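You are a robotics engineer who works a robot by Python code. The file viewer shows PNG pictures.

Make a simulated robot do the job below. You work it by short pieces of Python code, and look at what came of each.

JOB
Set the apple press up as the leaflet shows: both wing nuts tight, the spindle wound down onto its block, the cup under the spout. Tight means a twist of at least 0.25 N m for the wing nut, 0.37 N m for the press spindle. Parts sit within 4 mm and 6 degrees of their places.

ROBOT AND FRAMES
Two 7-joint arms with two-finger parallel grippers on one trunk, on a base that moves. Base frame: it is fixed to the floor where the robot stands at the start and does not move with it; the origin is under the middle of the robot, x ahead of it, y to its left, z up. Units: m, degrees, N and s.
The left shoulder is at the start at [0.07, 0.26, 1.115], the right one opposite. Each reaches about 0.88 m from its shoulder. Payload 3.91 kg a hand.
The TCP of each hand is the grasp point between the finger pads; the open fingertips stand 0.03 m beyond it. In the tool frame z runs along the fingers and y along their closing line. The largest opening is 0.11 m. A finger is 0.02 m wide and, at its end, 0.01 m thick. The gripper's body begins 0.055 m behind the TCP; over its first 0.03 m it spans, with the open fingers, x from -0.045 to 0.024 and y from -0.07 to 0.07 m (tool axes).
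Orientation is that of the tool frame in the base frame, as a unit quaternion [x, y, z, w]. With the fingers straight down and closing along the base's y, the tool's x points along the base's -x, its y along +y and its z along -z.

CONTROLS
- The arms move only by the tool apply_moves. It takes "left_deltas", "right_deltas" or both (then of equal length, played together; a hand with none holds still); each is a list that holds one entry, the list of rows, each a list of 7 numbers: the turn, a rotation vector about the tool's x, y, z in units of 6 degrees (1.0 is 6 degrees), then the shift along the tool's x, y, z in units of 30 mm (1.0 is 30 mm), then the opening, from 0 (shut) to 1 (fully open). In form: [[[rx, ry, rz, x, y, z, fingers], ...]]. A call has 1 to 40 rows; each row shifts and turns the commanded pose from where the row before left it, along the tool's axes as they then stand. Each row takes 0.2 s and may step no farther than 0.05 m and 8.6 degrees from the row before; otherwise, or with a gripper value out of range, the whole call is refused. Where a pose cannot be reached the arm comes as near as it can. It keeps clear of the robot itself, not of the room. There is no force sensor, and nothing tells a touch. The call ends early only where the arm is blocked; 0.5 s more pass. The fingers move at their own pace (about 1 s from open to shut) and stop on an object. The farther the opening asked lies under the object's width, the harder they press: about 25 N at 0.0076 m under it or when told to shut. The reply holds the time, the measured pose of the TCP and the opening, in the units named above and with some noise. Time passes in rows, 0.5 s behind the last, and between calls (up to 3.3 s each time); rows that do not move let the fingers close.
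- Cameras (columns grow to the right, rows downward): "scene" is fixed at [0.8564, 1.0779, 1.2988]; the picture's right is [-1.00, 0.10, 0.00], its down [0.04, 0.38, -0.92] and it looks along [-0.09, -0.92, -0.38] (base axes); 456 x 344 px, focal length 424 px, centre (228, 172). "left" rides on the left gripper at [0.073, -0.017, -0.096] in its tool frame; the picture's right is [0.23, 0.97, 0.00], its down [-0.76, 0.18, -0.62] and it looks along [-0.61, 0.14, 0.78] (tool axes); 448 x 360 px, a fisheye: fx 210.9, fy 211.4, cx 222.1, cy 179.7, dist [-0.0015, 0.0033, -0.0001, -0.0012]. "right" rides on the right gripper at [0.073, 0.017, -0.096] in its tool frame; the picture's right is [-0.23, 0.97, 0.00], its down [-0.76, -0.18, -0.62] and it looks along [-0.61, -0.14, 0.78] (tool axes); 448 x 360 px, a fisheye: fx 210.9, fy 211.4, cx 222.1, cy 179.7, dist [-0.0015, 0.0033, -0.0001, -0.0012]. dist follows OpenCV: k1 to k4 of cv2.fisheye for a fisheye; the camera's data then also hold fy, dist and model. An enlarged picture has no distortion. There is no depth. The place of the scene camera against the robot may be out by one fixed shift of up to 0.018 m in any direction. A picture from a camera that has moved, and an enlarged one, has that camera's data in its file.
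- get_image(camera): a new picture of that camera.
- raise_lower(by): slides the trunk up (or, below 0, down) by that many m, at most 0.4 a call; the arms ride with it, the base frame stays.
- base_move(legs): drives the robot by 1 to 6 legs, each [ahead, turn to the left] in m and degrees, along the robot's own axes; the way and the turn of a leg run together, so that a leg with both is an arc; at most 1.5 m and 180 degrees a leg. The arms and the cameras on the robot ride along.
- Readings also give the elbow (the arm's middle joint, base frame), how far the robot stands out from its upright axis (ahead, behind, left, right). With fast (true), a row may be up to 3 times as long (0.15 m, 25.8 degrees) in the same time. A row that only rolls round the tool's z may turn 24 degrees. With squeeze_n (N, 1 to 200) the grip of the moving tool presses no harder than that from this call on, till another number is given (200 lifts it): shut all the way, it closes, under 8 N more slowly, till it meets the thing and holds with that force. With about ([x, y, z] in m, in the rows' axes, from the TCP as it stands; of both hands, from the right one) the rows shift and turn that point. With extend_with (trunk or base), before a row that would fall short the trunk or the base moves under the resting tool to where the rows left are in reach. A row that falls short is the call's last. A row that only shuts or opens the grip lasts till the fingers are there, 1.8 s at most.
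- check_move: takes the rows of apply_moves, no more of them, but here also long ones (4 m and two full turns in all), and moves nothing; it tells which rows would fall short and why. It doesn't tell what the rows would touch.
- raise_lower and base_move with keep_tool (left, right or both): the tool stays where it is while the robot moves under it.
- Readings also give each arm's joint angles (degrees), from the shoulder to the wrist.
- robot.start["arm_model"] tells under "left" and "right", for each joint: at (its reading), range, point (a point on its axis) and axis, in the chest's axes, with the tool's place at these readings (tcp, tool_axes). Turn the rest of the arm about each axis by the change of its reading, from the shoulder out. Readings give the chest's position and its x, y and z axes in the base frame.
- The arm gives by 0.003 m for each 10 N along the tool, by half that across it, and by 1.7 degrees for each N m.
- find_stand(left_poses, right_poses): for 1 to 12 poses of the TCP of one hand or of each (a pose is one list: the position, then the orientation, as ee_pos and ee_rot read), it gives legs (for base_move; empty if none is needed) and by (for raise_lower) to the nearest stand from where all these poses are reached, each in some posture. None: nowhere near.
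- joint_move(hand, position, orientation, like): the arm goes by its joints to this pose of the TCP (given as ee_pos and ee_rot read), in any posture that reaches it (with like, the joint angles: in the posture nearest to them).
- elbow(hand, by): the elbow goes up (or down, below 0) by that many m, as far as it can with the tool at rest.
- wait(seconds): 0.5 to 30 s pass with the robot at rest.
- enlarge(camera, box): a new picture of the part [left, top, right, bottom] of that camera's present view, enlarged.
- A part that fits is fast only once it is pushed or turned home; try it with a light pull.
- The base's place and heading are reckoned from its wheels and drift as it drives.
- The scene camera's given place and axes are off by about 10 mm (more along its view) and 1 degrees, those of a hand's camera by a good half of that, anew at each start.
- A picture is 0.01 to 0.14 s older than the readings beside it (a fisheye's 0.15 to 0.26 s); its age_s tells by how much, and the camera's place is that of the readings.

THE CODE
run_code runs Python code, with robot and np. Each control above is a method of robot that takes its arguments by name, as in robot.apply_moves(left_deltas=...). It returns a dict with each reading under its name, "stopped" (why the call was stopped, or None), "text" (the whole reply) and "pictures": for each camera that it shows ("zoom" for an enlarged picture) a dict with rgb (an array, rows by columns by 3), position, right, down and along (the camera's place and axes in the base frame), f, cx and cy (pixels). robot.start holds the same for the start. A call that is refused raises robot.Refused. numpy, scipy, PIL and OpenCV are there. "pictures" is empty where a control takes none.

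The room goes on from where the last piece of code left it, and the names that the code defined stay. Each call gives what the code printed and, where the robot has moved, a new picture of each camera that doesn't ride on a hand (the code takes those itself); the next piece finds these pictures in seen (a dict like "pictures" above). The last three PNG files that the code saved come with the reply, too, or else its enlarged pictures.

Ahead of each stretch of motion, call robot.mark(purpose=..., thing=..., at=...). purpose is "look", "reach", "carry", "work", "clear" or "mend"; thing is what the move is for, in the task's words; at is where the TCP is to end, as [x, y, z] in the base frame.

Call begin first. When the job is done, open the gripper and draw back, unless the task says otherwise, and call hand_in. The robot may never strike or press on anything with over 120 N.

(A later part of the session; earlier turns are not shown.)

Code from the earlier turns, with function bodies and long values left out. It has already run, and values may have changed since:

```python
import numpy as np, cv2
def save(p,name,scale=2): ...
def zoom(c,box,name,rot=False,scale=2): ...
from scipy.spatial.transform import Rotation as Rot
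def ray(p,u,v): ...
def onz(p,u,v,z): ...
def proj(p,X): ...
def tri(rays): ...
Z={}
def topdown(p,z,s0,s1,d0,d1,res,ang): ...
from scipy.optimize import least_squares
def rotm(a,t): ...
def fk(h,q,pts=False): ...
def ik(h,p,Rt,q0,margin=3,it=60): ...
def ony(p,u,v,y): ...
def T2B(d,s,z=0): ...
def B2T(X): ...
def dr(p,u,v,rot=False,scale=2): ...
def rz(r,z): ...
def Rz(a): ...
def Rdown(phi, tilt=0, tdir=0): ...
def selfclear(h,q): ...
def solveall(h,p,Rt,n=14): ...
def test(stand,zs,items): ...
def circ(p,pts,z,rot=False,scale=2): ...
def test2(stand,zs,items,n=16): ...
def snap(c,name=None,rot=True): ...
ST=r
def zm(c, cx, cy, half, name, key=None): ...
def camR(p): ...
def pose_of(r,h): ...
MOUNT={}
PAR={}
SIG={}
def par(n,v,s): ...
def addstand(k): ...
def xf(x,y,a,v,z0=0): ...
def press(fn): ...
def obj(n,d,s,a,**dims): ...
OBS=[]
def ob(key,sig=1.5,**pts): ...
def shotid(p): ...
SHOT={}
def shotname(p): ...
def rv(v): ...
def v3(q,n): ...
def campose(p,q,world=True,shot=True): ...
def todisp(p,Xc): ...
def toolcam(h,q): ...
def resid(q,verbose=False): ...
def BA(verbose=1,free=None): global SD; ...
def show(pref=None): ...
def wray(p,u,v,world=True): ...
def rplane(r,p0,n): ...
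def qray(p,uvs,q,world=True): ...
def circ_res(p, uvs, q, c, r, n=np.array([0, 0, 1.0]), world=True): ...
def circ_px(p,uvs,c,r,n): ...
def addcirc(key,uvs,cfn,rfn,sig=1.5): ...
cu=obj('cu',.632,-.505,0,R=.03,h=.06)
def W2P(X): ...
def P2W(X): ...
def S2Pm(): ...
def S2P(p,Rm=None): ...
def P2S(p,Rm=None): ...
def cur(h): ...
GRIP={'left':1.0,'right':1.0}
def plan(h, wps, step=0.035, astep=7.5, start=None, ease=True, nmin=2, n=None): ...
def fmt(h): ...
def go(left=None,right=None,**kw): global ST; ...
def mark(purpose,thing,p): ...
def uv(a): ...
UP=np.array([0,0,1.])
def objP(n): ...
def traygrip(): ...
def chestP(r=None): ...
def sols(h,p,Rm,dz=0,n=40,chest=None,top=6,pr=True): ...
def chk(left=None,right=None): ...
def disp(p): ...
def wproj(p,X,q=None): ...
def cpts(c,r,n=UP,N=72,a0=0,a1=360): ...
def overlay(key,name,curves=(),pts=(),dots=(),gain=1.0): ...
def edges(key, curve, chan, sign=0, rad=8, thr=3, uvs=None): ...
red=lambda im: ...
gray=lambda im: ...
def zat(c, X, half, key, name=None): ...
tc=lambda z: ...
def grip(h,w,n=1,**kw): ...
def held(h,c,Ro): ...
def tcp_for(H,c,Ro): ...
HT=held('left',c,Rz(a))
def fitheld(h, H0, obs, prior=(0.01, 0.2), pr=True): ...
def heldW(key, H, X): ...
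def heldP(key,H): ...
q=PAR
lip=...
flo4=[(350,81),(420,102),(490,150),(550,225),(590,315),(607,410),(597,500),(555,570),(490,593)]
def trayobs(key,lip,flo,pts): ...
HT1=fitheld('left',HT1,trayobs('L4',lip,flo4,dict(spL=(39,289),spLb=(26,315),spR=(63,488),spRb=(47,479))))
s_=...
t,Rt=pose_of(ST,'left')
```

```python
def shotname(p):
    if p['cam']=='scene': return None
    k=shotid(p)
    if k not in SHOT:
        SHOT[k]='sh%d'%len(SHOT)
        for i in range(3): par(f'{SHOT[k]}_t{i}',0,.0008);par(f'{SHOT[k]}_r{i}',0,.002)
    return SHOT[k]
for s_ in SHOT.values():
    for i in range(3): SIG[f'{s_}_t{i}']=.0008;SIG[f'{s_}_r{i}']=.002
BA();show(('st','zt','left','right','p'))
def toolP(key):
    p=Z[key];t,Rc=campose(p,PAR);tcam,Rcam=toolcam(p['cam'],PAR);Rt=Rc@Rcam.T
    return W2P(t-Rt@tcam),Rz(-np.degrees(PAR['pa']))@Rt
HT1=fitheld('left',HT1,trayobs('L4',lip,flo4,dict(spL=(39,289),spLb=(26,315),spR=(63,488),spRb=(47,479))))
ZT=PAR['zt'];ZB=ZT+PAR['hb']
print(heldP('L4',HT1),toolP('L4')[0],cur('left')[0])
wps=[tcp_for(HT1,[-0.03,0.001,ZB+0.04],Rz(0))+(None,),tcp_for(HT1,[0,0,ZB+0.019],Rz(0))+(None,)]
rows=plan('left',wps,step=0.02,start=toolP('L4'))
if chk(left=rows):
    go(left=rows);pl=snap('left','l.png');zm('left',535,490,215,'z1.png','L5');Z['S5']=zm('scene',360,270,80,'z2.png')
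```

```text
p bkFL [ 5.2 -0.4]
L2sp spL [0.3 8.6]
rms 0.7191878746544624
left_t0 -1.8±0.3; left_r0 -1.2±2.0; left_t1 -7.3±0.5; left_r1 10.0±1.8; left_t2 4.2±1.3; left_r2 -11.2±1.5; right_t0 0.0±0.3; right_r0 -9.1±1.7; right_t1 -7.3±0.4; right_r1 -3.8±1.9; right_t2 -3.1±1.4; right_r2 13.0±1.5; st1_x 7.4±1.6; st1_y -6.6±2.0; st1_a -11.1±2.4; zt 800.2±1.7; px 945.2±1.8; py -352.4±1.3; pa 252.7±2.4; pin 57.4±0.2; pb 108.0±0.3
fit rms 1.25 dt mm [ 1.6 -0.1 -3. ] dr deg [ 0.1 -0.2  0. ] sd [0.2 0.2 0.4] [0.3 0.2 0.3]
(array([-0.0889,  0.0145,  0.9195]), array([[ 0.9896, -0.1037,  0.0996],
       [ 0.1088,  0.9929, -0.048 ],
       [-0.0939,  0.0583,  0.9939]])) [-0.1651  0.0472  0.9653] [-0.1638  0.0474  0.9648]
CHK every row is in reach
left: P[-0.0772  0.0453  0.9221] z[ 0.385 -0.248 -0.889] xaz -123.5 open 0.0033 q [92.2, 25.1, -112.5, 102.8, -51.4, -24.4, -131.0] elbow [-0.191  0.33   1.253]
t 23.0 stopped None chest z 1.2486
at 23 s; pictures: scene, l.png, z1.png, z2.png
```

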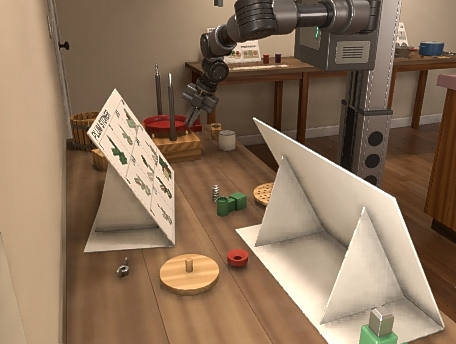

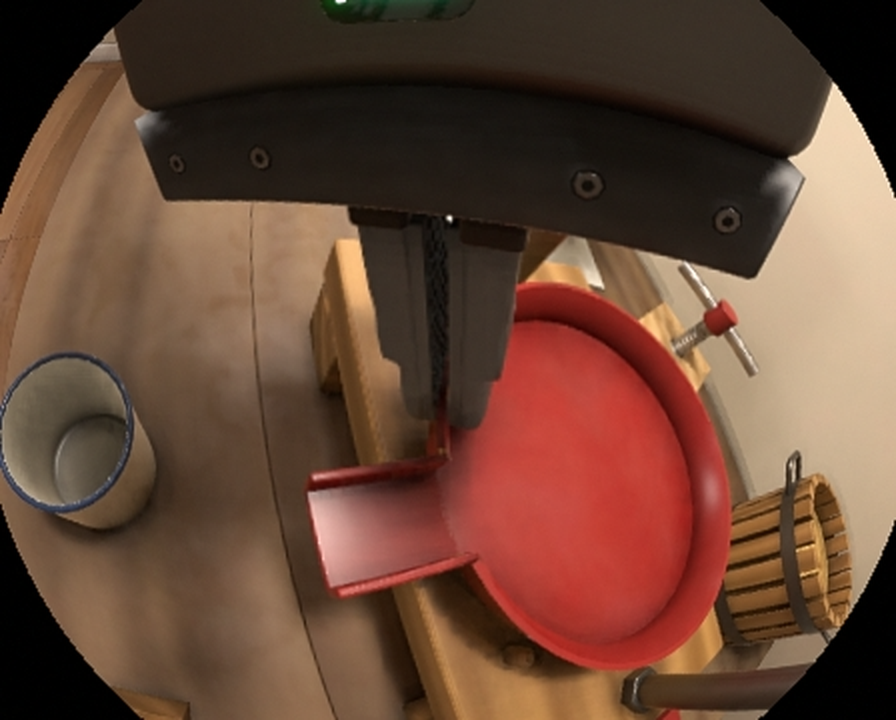

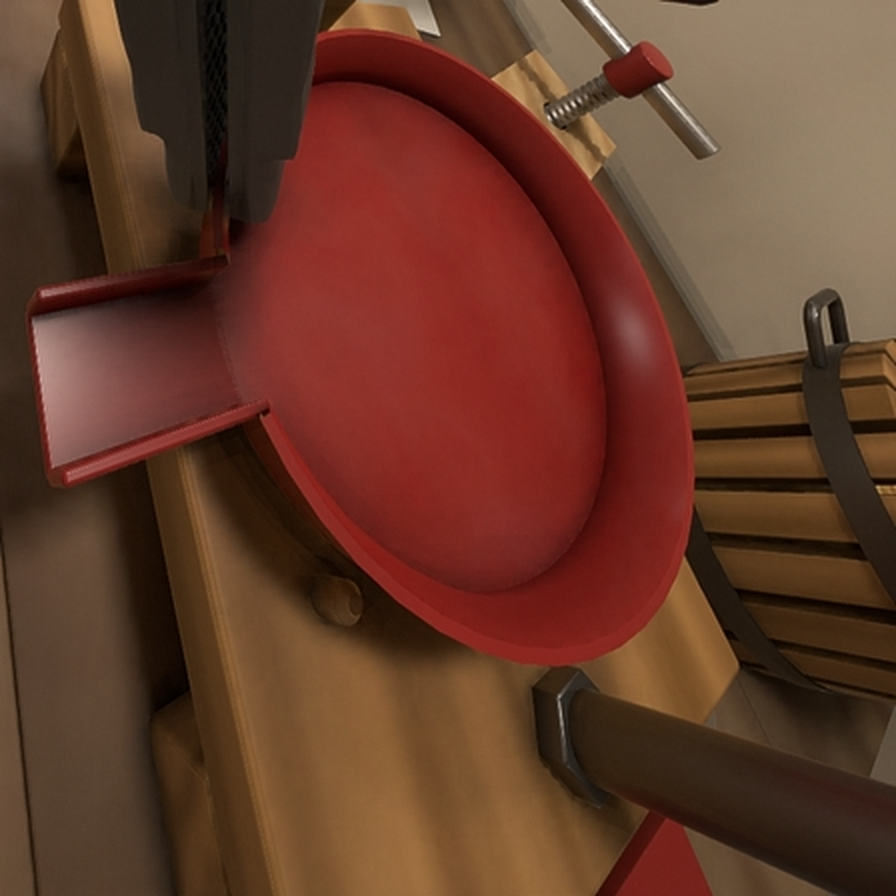

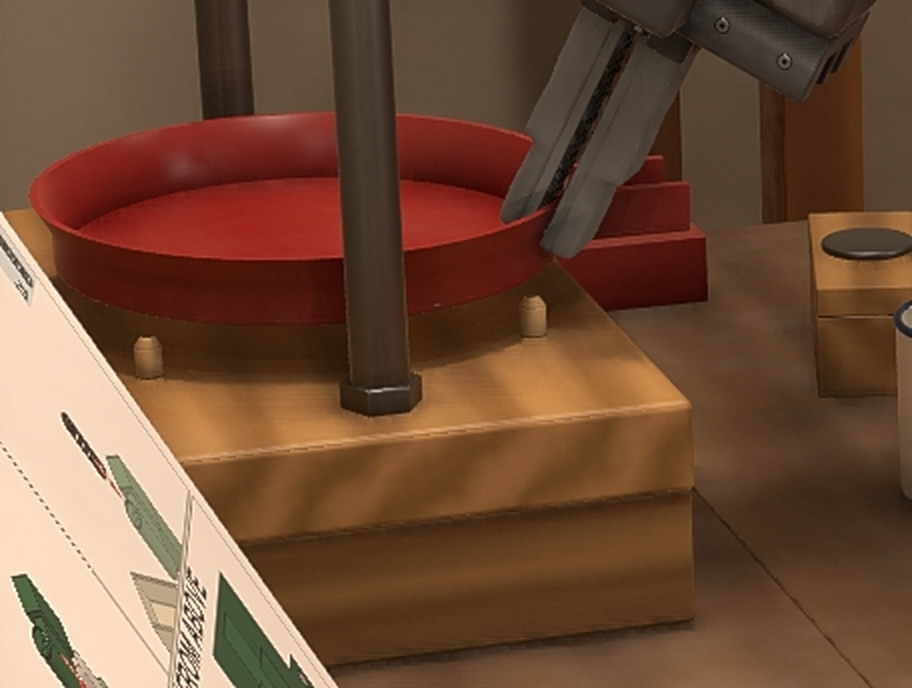

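```python
ob('L5',sig=2,pinFR=(354,603),BR=(739,664),hoBL=(534,51),hoBR=(615,146),cap=(657,59),fiR=(150,716),foL=(41,88),fiL=(58,173))
ob('S5',sig=2,pinBL=(147,336),pinFL=(532,296),FL=(690,403),foL=(693,621),bmFL=(705,237),disc=(867,241),bkBL=(815,290),bkBR=(808,215))
BA()
HT1=fitheld('left',HT1,trayobs('L4',lip,flo4,dict(spL=(39,289),spLb=(26,315),spR=(63,488),spRb=(47,479))))
c,Ro=heldP('L5',HT1);print(c-[0,0,PAR['zt']+PAR['hb']],Rot.from_matrix(Ro).as_rotvec(degrees=True),toolP('L5')[0])
q=PAR
cs=[heldW('L5',HT1,cpts((0,0,q['tyh']),q['tyR'])),heldW('L5',HT1,cpts((0,0,q['tyf']),q['tyri'])),heldW('L5',HT1,cpts((0,0,0),q['tyro']))]
ps=list(heldW('L5',HT1,[(-q['tyL'],q['tyw'],q['tyhs']),(-q['tyL'],-q['tyw'],q['tyhs']),(-q['tyL'],q['tyw'],0)]))
overlay('S5','z1.png',cs,['pinBL','pinFL','FL']+ps);overlay('L5','z2.png',cs,['pinFR','BR']+ps)
```

```text
p bkFL [ 5.2 -0.4]
L2sp spL [0.5 8.5]
rms 0.7121248565697903
fit rms 1.24 dt mm [0.  0.1 0.2] dr deg [-0.  0.  0.] sd [0.2 0.2 0.4] [0.3 0.2 0.3]
[-0.0022  0.0019  0.0184] [-0.4155 -0.1811 -0.2668] [-0.0783  0.0455  0.9219]
at 23 s; pictures: z1.png, z2.png
```

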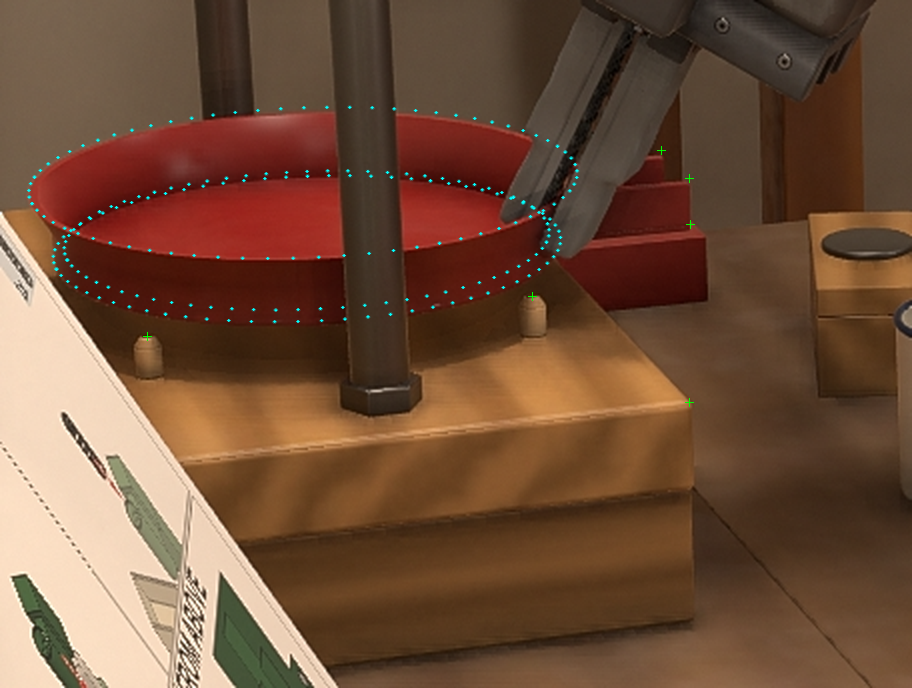

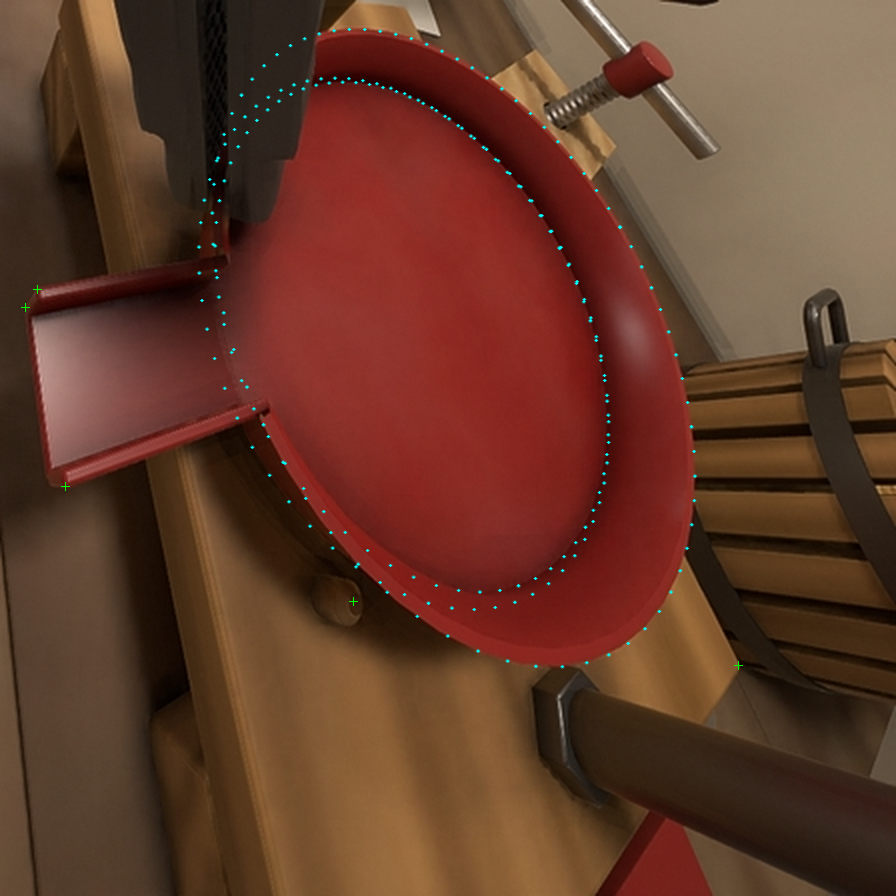

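```python
ZT=PAR['zt'];ZB=ZT+PAR['hb']
tp,tR=tcp_for(HT1,[0,0,ZB],Rz(0))
print([round(float((tp+tR@[x,y,0.03])[2]-ZB),4) for x in(-.01,.01) for y in(-.0117,-.0017,.0017,.0117)])
wps=[tcp_for(HT1,[0,0,ZB+0.014],Rz(0))+(None,),tcp_for(HT1,[0,0,ZB+0.0005],Rz(0))+(None,)]
rows=plan('left',wps,step=0.005,start=toolP('L5'));go(left=rows)
zm('left',535,490,215,'z1.png','L6');zm('scene',360,270,80,'z2.png','S6');print(tp)
```

```text
[0.0153, 0.0107, 0.0092, 0.0047, 0.015, 0.0105, 0.009, 0.0044]
left: P[-0.0758  0.0418  0.9074] z[ 0.389 -0.244 -0.888] xaz -123.4 open 0.0033 q [91.6, 23.6, -115.1, 100.8, -48.5, -24.8, -131.5] elbow [-0.189  0.317  1.247]
t 24.5 stopped None chest z 1.2495
[-0.0762  0.043   0.904 ]
at 25 s; pictures: scene, z1.png, z2.png
```

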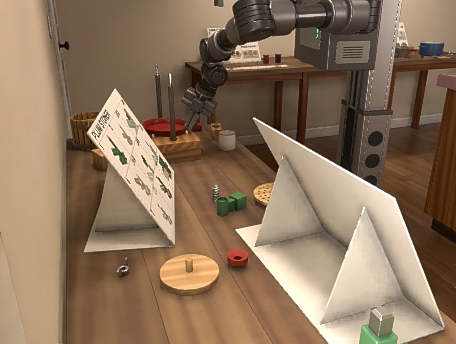

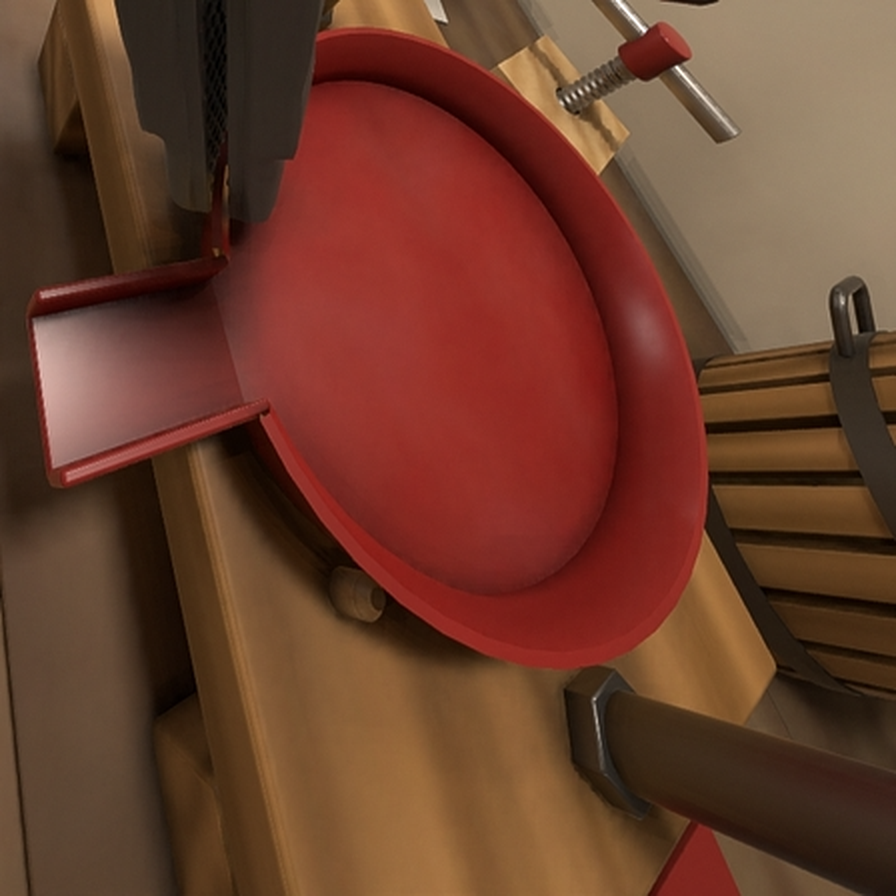

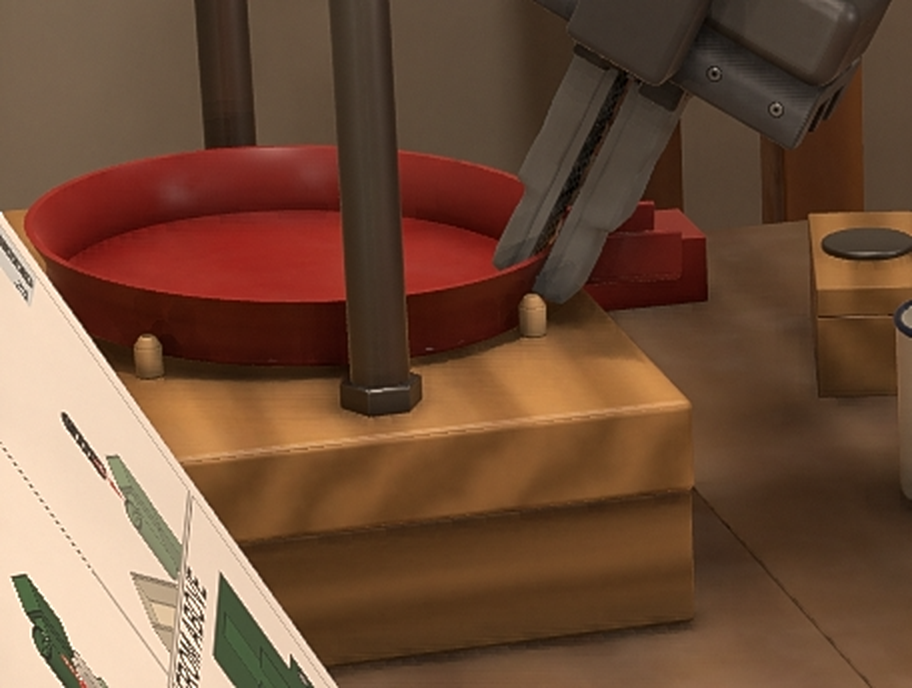

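```python
ob('L6',sig=2,pinFR=(378,599),BR=(777,669),hoBL=(545,35),hoBR=(630,136),cap=(674,42),fiR=(155,718),foL=(38,66),fiL=(55,153))
BA(free=lambda n:n.startswith(shotname(Z['L6'])+'_'))
q=PAR
def trayfit(key,H0):
    H=H0
    for rad in (18,6):
        uvs=todisp(Z[key],((cpts((0,0,q['tyh']),q['tyR'],a0=-130,a1=130,N=40)@H[1].T+H[0])-toolcam('left',PAR)[0])@toolcam('left',PAR)[1])
        e=edges(key,None,red,-1,rad,uvs=uvs);e=[tuple(x) for x in e if x[0]>330]
        H=fitheld('left',H,[('c',key,(0,0,q['tyh']),q['tyR'],UP,e,2)]+trayobs(key,lip,flo4,dict(spL=(39,289),spLb=(26,315),spR=(63,488),spRb=(47,479)))[2:])
    return H,e
HT2,e=trayfit('L6',HT1)
c,Ro=heldP('L6',HT2);print(c-[0,0,ZB],Rot.from_matrix(Ro).as_rotvec(degrees=True),toolP('L6')[0])
cs=[heldW('L6',HT2,cpts((0,0,q['tyh']),q['tyR'])),heldW('L6',HT2,cpts((0,0,0),q['tyro']))]
overlay('S6','z1.png',cs,['pinBL','pinFL','FL']);overlay('L6','z2.png',cs,['pinFR','BR'],e)
zm('right',140,470,60,'z3.png','R6')
```

```text
p bkFL [ 5.2 -0.4]
L2sp spL [0.5 8.5]
L6 fiR [-1.1  5.1]
L6 foL [ 2.6 -5.5]
rms 0.7277098908435228
fit rms 0.97 dt mm [-0.  -1.  -1.2] dr deg [ 1.6 -0.2  0.2] sd [0.1 0.2 0.4] [0.2 0.2 0.3]
fit rms 0.97 dt mm [-0. -0.  0.] dr deg [ 0. -0.  0.] sd [0.1 0.2 0.4] [0.2 0.2 0.3]
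[ 0.0005 -0.0018  0.0071] [-0.9436 -2.0095 -0.1517] [-0.0762  0.0416  0.9087]
at 25 s; pictures: z1.png, z2.png, z3.png
```

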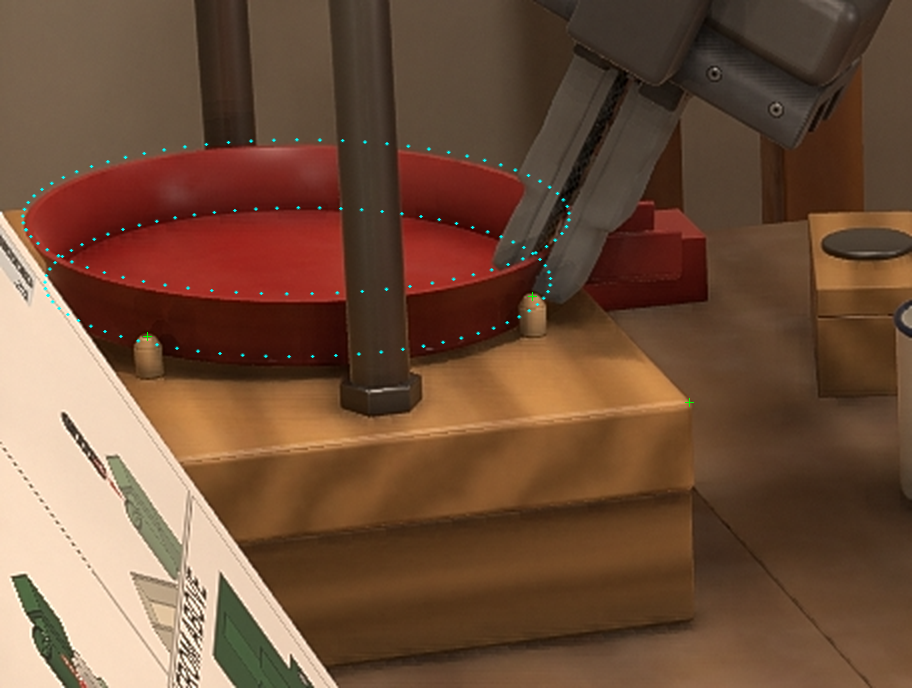

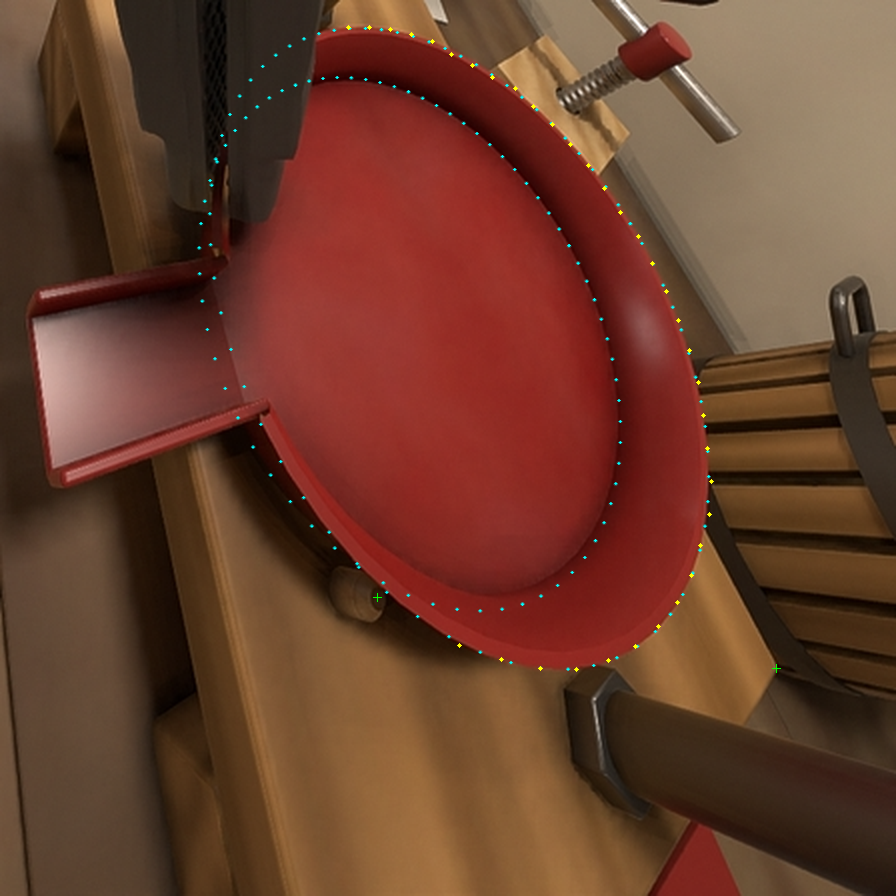

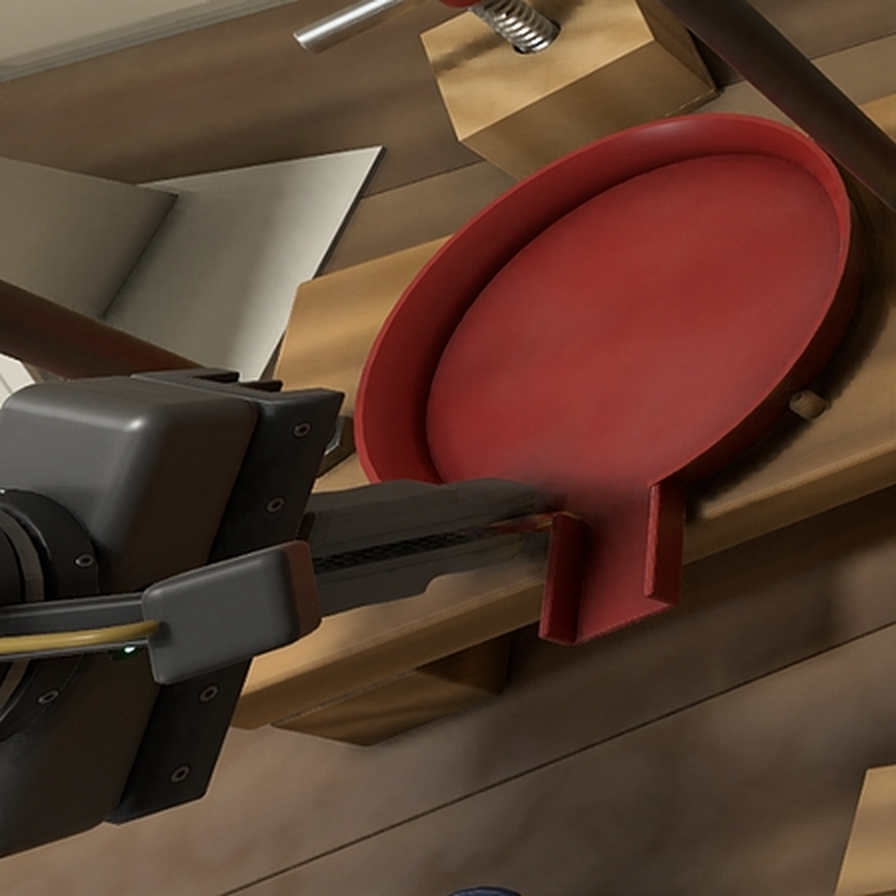

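```python
def nudge(h,dp,n=1,rot=None,g=None,**kw):
    p,Rm=cur(h);row=np.r_[np.zeros(3) if rot is None else Rm.T@np.array(rot)/6/n,Rm.T@np.array(dp,float)/0.03/n,GRIP[h] if g is None else g/0.11]
    return [[float(x) for x in row]]*n
go(left=nudge('left',[-0.001,0.0021,0],2))
zm('left',535,490,215,'z1.png','L7');zm('scene',360,270,80,'z2.png','S7')
```

```text
left: P[-0.0756  0.0435  0.9072] z[ 0.385 -0.246 -0.89 ] xaz -123.5 open 0.0033 q [91.6, 23.9, -115.1, 101.2, -48.4, -24.6, -131.7] elbow [-0.189  0.322  1.246]
t 25.2 stopped None chest z 1.2493
at 25 s; pictures: scene, z1.png, z2.png
```

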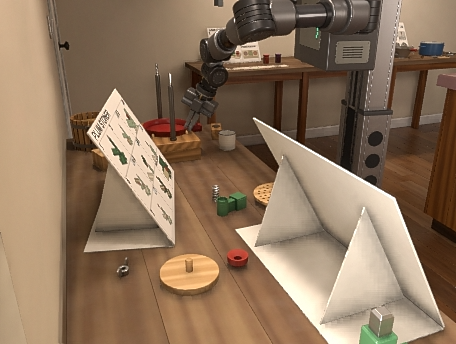

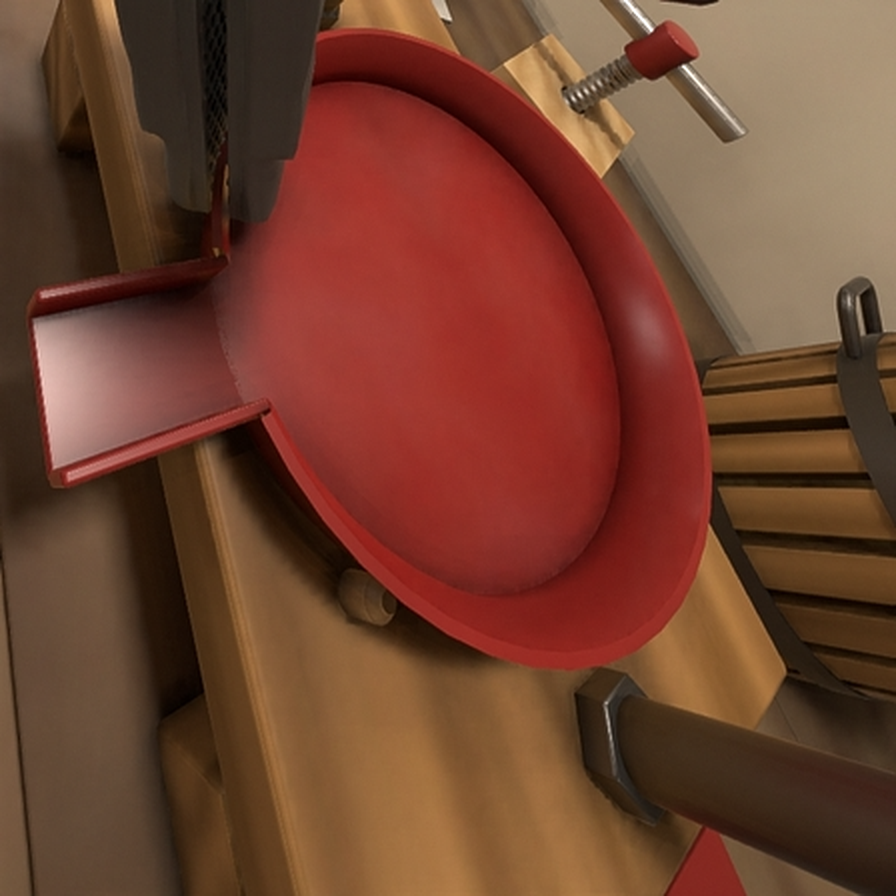

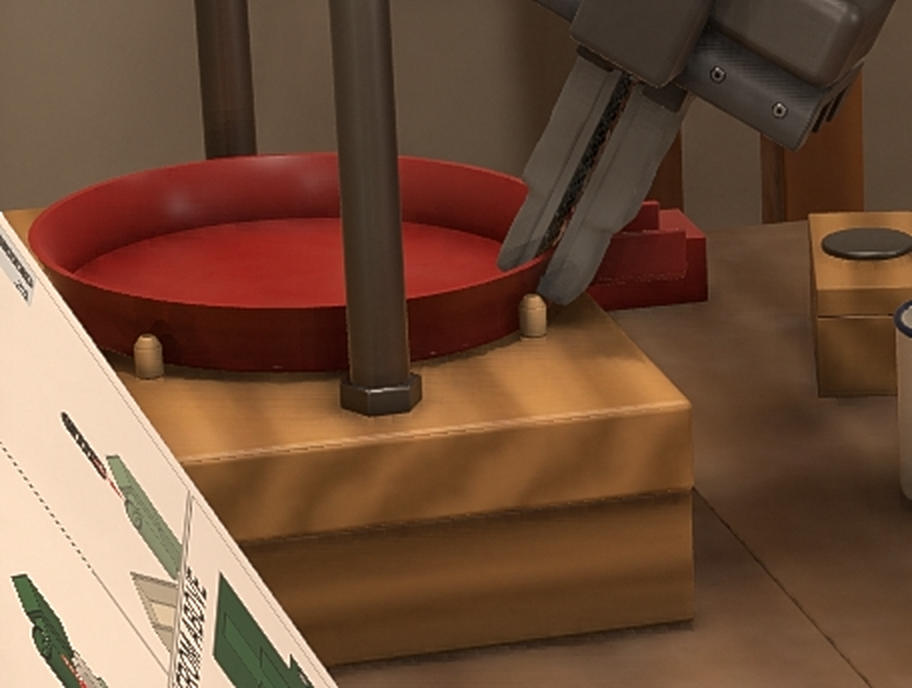

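```python
q=PAR
def seat(z,r,**k): return cpts(P2W([0,0,ZB+z]),r,**k)
cs=[seat(q['tyh'],q['tyR']),seat(0,q['tyro'])]
ps=[P2W([-q['tyL'],q['tyw'],ZB+q['tyhs']]),P2W([-q['tyL'],-q['tyw'],ZB+q['tyhs']]),P2W([-q['tyL'],q['tyw'],ZB])]
overlay('S7','z1.png',cs,['pinBL','pinFL','FL']+ps,gain=1.3)
zm('right',140,470,60,'z3.png','R7');overlay('R7','z2.png',cs,['pinFR','BL']+ps,gain=1.3)
```

```text
at 25 s; pictures: z1.png, z3.png, z2.png
```

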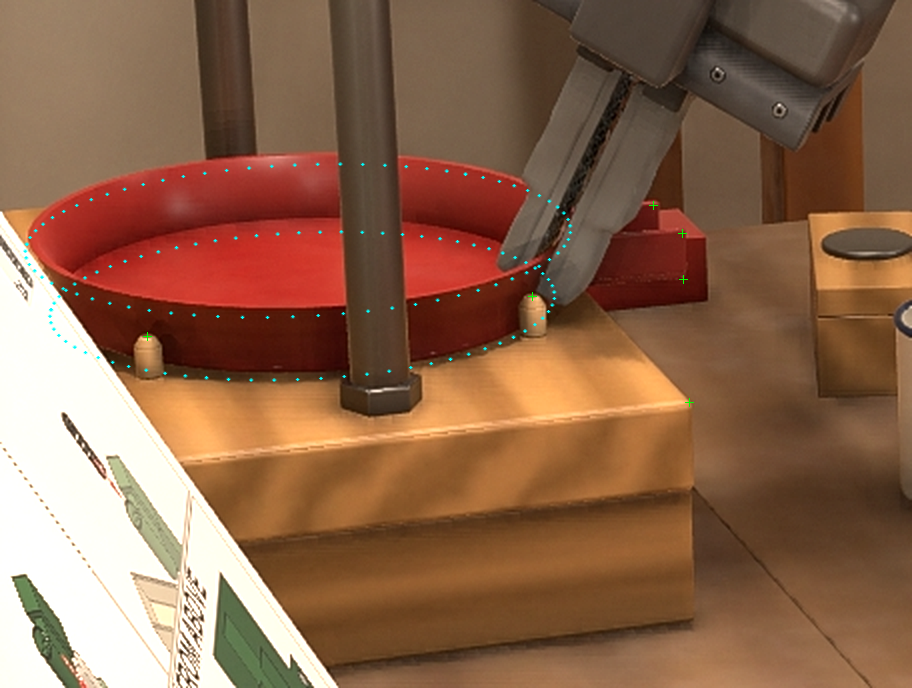

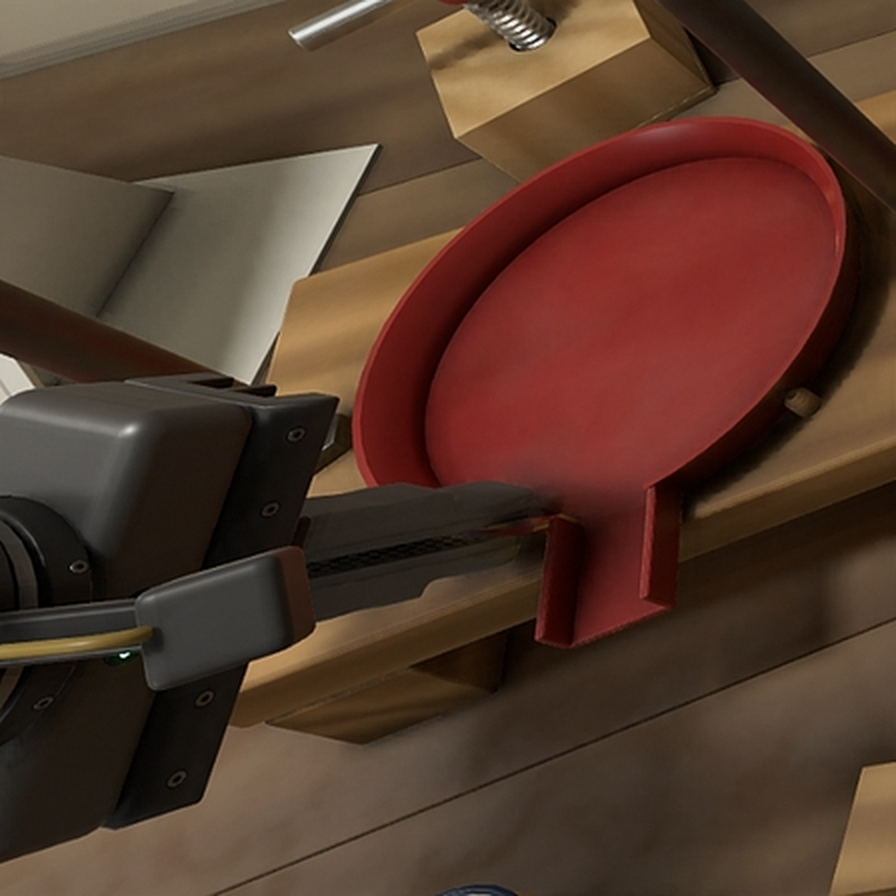

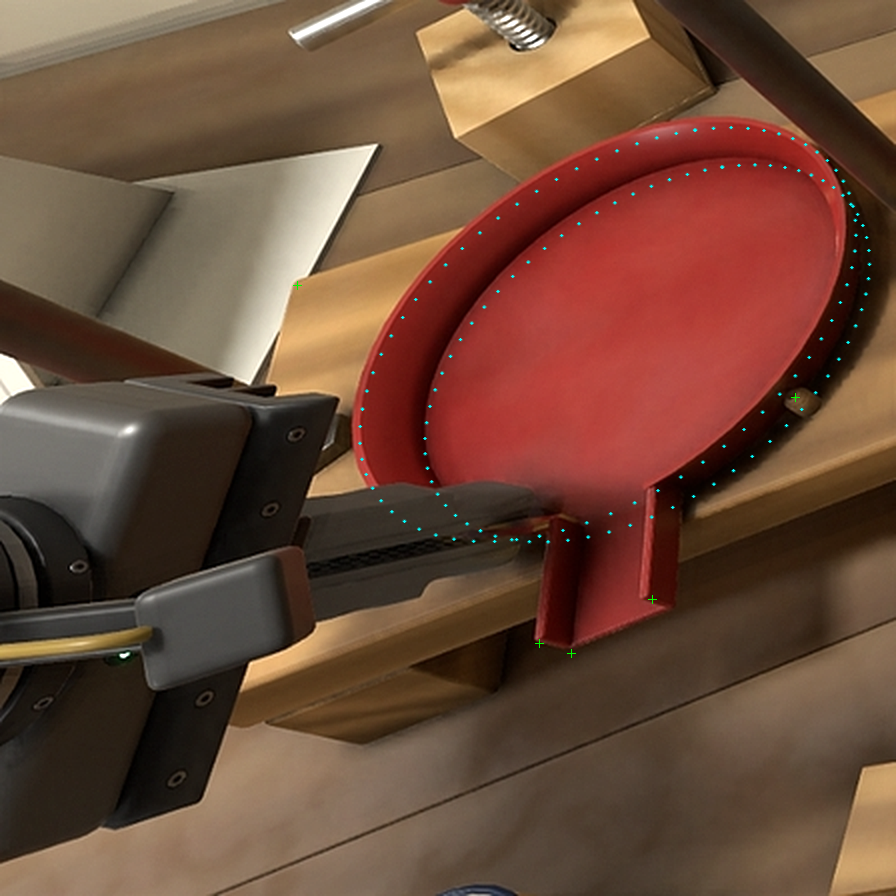

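```python
p0,R0=cur('left')
mark('clear','tray',p0-R0[:,2]*0.07)
rows=[[0,0,0,0,0,0,0.015/0.11]]+plan('left',[(p0-R0[:,2]*0.075,R0,0.03)],step=0.025)
for r_ in rows[1:]: r_[6]=max(r_[6],0.015/0.11)
go(left=rows)
zm('scene',360,270,80,'z2.png','S8');overlay('S8','z1.png',cs,['pinBL','pinFL','FL']+ps,gain=1.3)
pl=snap('left','l.png')
dc,_=objP('dp')
for nm,p_,R_ in [('dpre',dc+[-0.13,0,0.02],Rdown(-90,90,0)),('dpick',dc+[-0.08,0,0.017],Rdown(-90,90,0)),('mid',np.array([-0.2,0.25,0.93]),Rdown(-90,88,0)),('dpre2',np.array([-0.13,0,ZB+0.05]),Rdown(-90,86,4)),('dplace',np.array([-0.08,0,ZB+0.02]),Rdown(-90,86,4))]:
    print(nm);sols('left',p_,R_,0,n=40,top=8)
```

```text
left: P[-0.1053  0.0612  0.9725] z[ 0.383 -0.241 -0.892] xaz -123.6 open 0.0304 q [99.6, 27.4, -112.5, 113.3, -57.0, -22.9, -121.9] elbow [-0.196  0.348  1.297]
t 27.2 stopped None chest z 1.25
dpre
    [-40   8  39  99 -18  28 112] margin 26 self 0.078 elbow [-0.76  0.37  0.95] j5 [-0.58  0.48  0.85]
    [-32   1  54  98 -39  25 103] margin 24 self 0.057 elbow [-0.74  0.32  0.92] j5 [-0.59  0.49  0.85]
    [-47  20  20  99  11  29 123] margin 19 self 0.114 elbow [-0.77  0.44  0.99] j5 [-0.58  0.48  0.85]
    [-48  37  -5  97  45  24 137] margin 18 self 0.160 elbow [-0.73  0.52  1.03] j5 [-0.59  0.48  0.84]
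    [144 126 136  92  79  11 149] margin 5 self 0.197 elbow [-0.63  0.57  1.04] j5 [-0.59  0.49  0.83]
dpick
    [-37  15  30  97  -8  24 115] margin 29 self 0.099 elbow [-0.73  0.4   0.94] j5 [-0.54  0.48  0.85]
    [-27   4  51  96 -36  21 103] margin 27 self 0.067 elbow [-0.7   0.34  0.91] j5 [-0.54  0.49  0.84]
    [-41  40  -9  95  44  19 138] margin 25 self 0.169 elbow [-0.69  0.53  1.01] j5 [-0.54  0.48  0.83]
    [152 125 134  90  75   7 150] margin 9 self 0.200 elbow [-0.6   0.57  1.03] j5 [-0.54  0.49  0.82]
mid
    [-24  16 -17 129  33 -16  90] margin 15 self 0.097 elbow [-0.66  0.38  0.9 ] j5 [-0.47  0.25  0.92]
dpre2
    [  5  -9 -47  97  63 -10  70] margin 14 self 0.010 elbow [-0.52  0.17  0.88] j5 [-0.4  -0.02  0.92]
dplace
    [ 12  -7 -46  84  61 -11  81] margin 16 self 0.015 elbow [-0.48  0.18  0.89] j5 [-0.35 -0.02  0.89]
    [  70    5 -124   89  -26 -107 -120] margin 8 self 0.111 elbow [-0.21  0.21  1.1 ] j5 [-0.24  0.02  0.97]
at 27 s; pictures: scene, z2.png, z1.png, l.png
```

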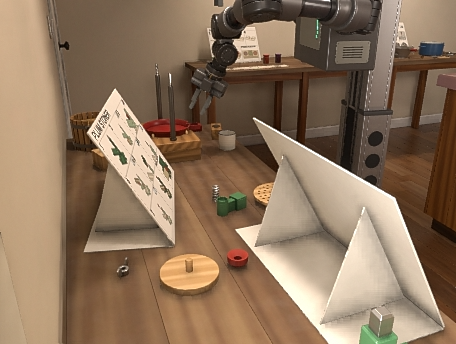

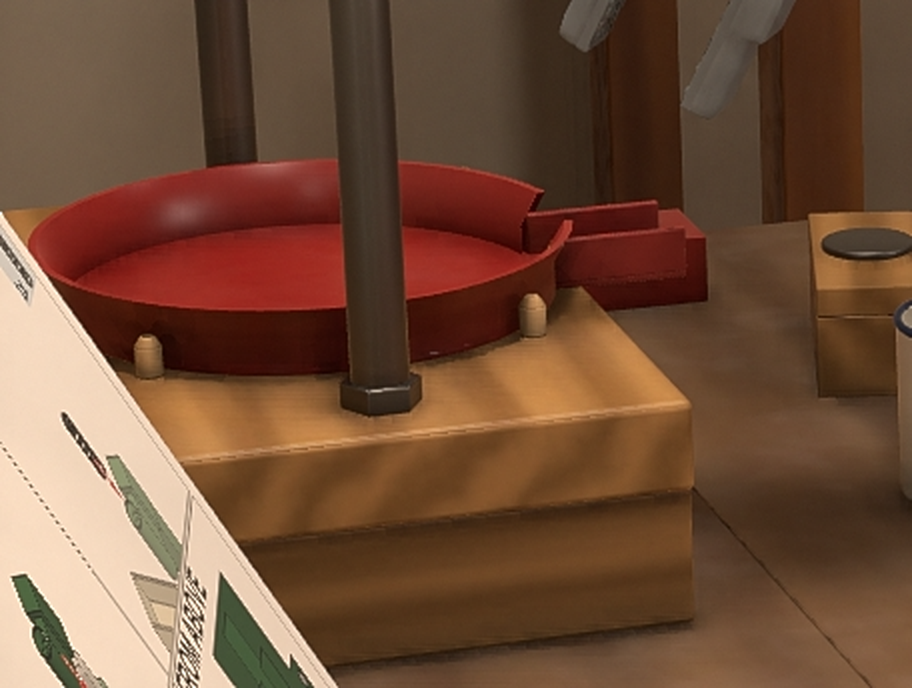

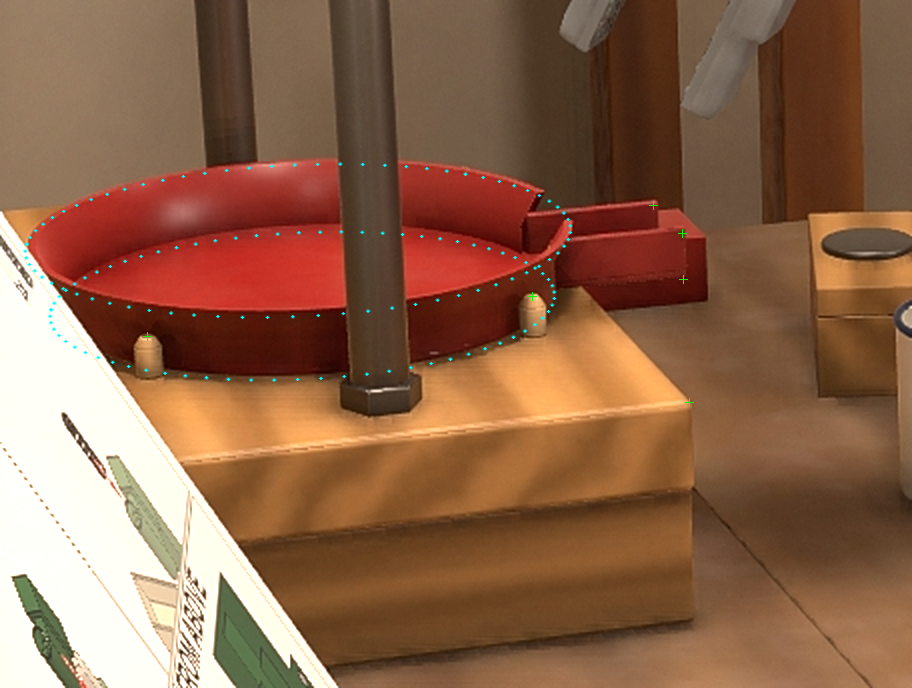

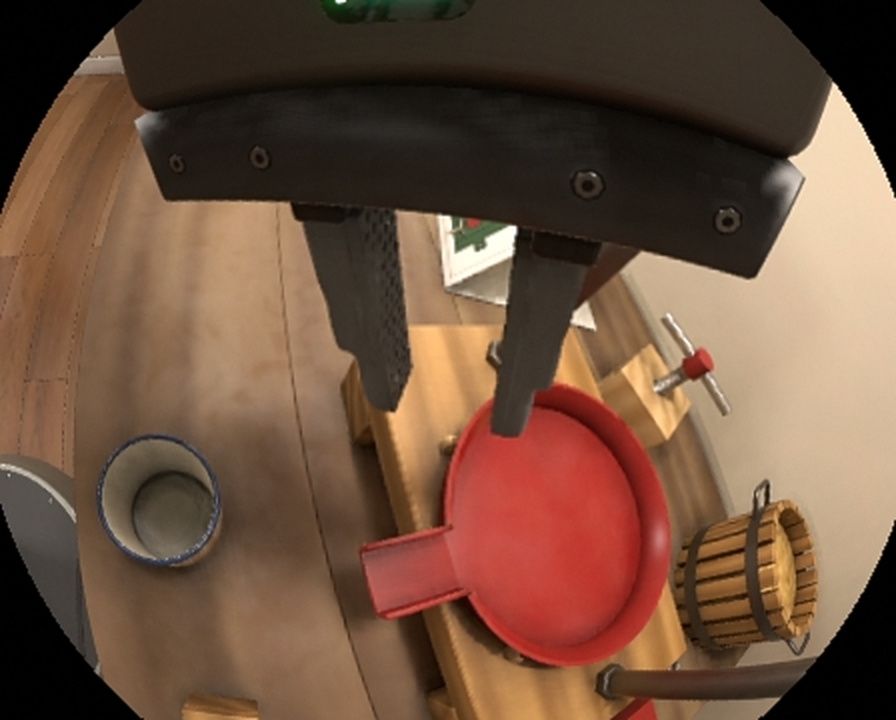

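```python
zm('left',510,510,175,'z1.png','L8');zm('left',745,565,85,'z2.png','L8b');zm('left',160,500,75,'z3.png','L8c')
def jpath(h,q0,q1,n=11):
    c,C=chestP()
    for a in np.linspace(0,1,n):
        q_=np.array(q0)+(np.array(q1)-np.array(q0))*a;t,Rt,Ps,_=fk(h,q_,True)
        print('%.1f'%a,'tcp',np.round(c+C@t,2),'z',np.round(C@Rt[:,2],1),'wr',np.round(c+C@Ps[5],2),'el',np.round(c+C@Ps[3],2),'self %.2f'%selfclear(h,q_))
jp=np.array([-0.34,0.47,0.93]);qs=sols('left',jp,Rdown(-90,85,0),n=30)
jpath('left',ST['left_joint angles'],qs[0])
```

```text
[-43   1  54 126 -32   8 122] margin 18 self 0.055 elbow [-0.8   0.33  0.96] j5 [-0.61  0.46  0.96]
    [-59  65 -28 125  78   4 131] margin 6 self 0.218 elbow [-0.64  0.61  1.14] j5 [-0.61  0.47  0.96]
0.0 tcp [-0.11  0.06  0.97] z [ 0.4 -0.2 -0.9] wr [-0.18  0.11  1.14] el [-0.19  0.35  1.3 ] self 0.16
0.1 tcp [-0.19 -0.04  0.96] z [ 0.2 -0.5 -0.8] wr [-0.22  0.06  1.13] el [-0.19  0.33  1.22] self 0.16
0.2 tcp [-0.25 -0.11  0.99] z [-0.  -0.7 -0.7] wr [-0.24  0.03  1.12] el [-0.2   0.31  1.14] self 0.15
0.3 tcp [-0.28 -0.15  1.05] z [-0.1 -0.9 -0.4] wr [-0.25  0.02  1.12] el [-0.23  0.3   1.06] self 0.13
0.4 tcp [-0.27 -0.15  1.09] z [-0.1 -1.  -0.1] wr [-0.25  0.04  1.12] el [-0.28  0.3   0.99] self 0.11
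0.5 tcp [-0.23 -0.11  1.12] z [ 0.1 -1.   0.1] wr [-0.24  0.08  1.09] el [-0.35  0.3   0.94] self 0.09
0.6 tcp [-0.18 -0.03  1.1 ] z [ 0.3 -0.9  0.3] wr [-0.24  0.14  1.05] el [-0.43  0.3   0.9 ] self 0.08
0.7 tcp [-0.16  0.07  1.05] z [ 0.6 -0.8  0.3] wr [-0.27  0.22  1.  ] el [-0.52  0.31  0.88] self 0.08
0.8 tcp [-0.17  0.2   0.99] z [ 0.8 -0.5  0.2] wr [-0.33  0.3   0.95] el [-0.62  0.32  0.88] self 0.07
0.9 tcp [-0.24  0.34  0.94] z [ 1.  -0.3  0.1] wr [-0.42  0.39  0.93] el [-0.71  0.33  0.91] self 0.06
1.0 tcp [-0.34  0.47  0.93] z [ 1.   0.  -0.1] wr [-0.53  0.47  0.95] el [-0.8   0.33  0.96] self 0.05
at 27 s; pictures: z1.png, z2.png, z3.png
```

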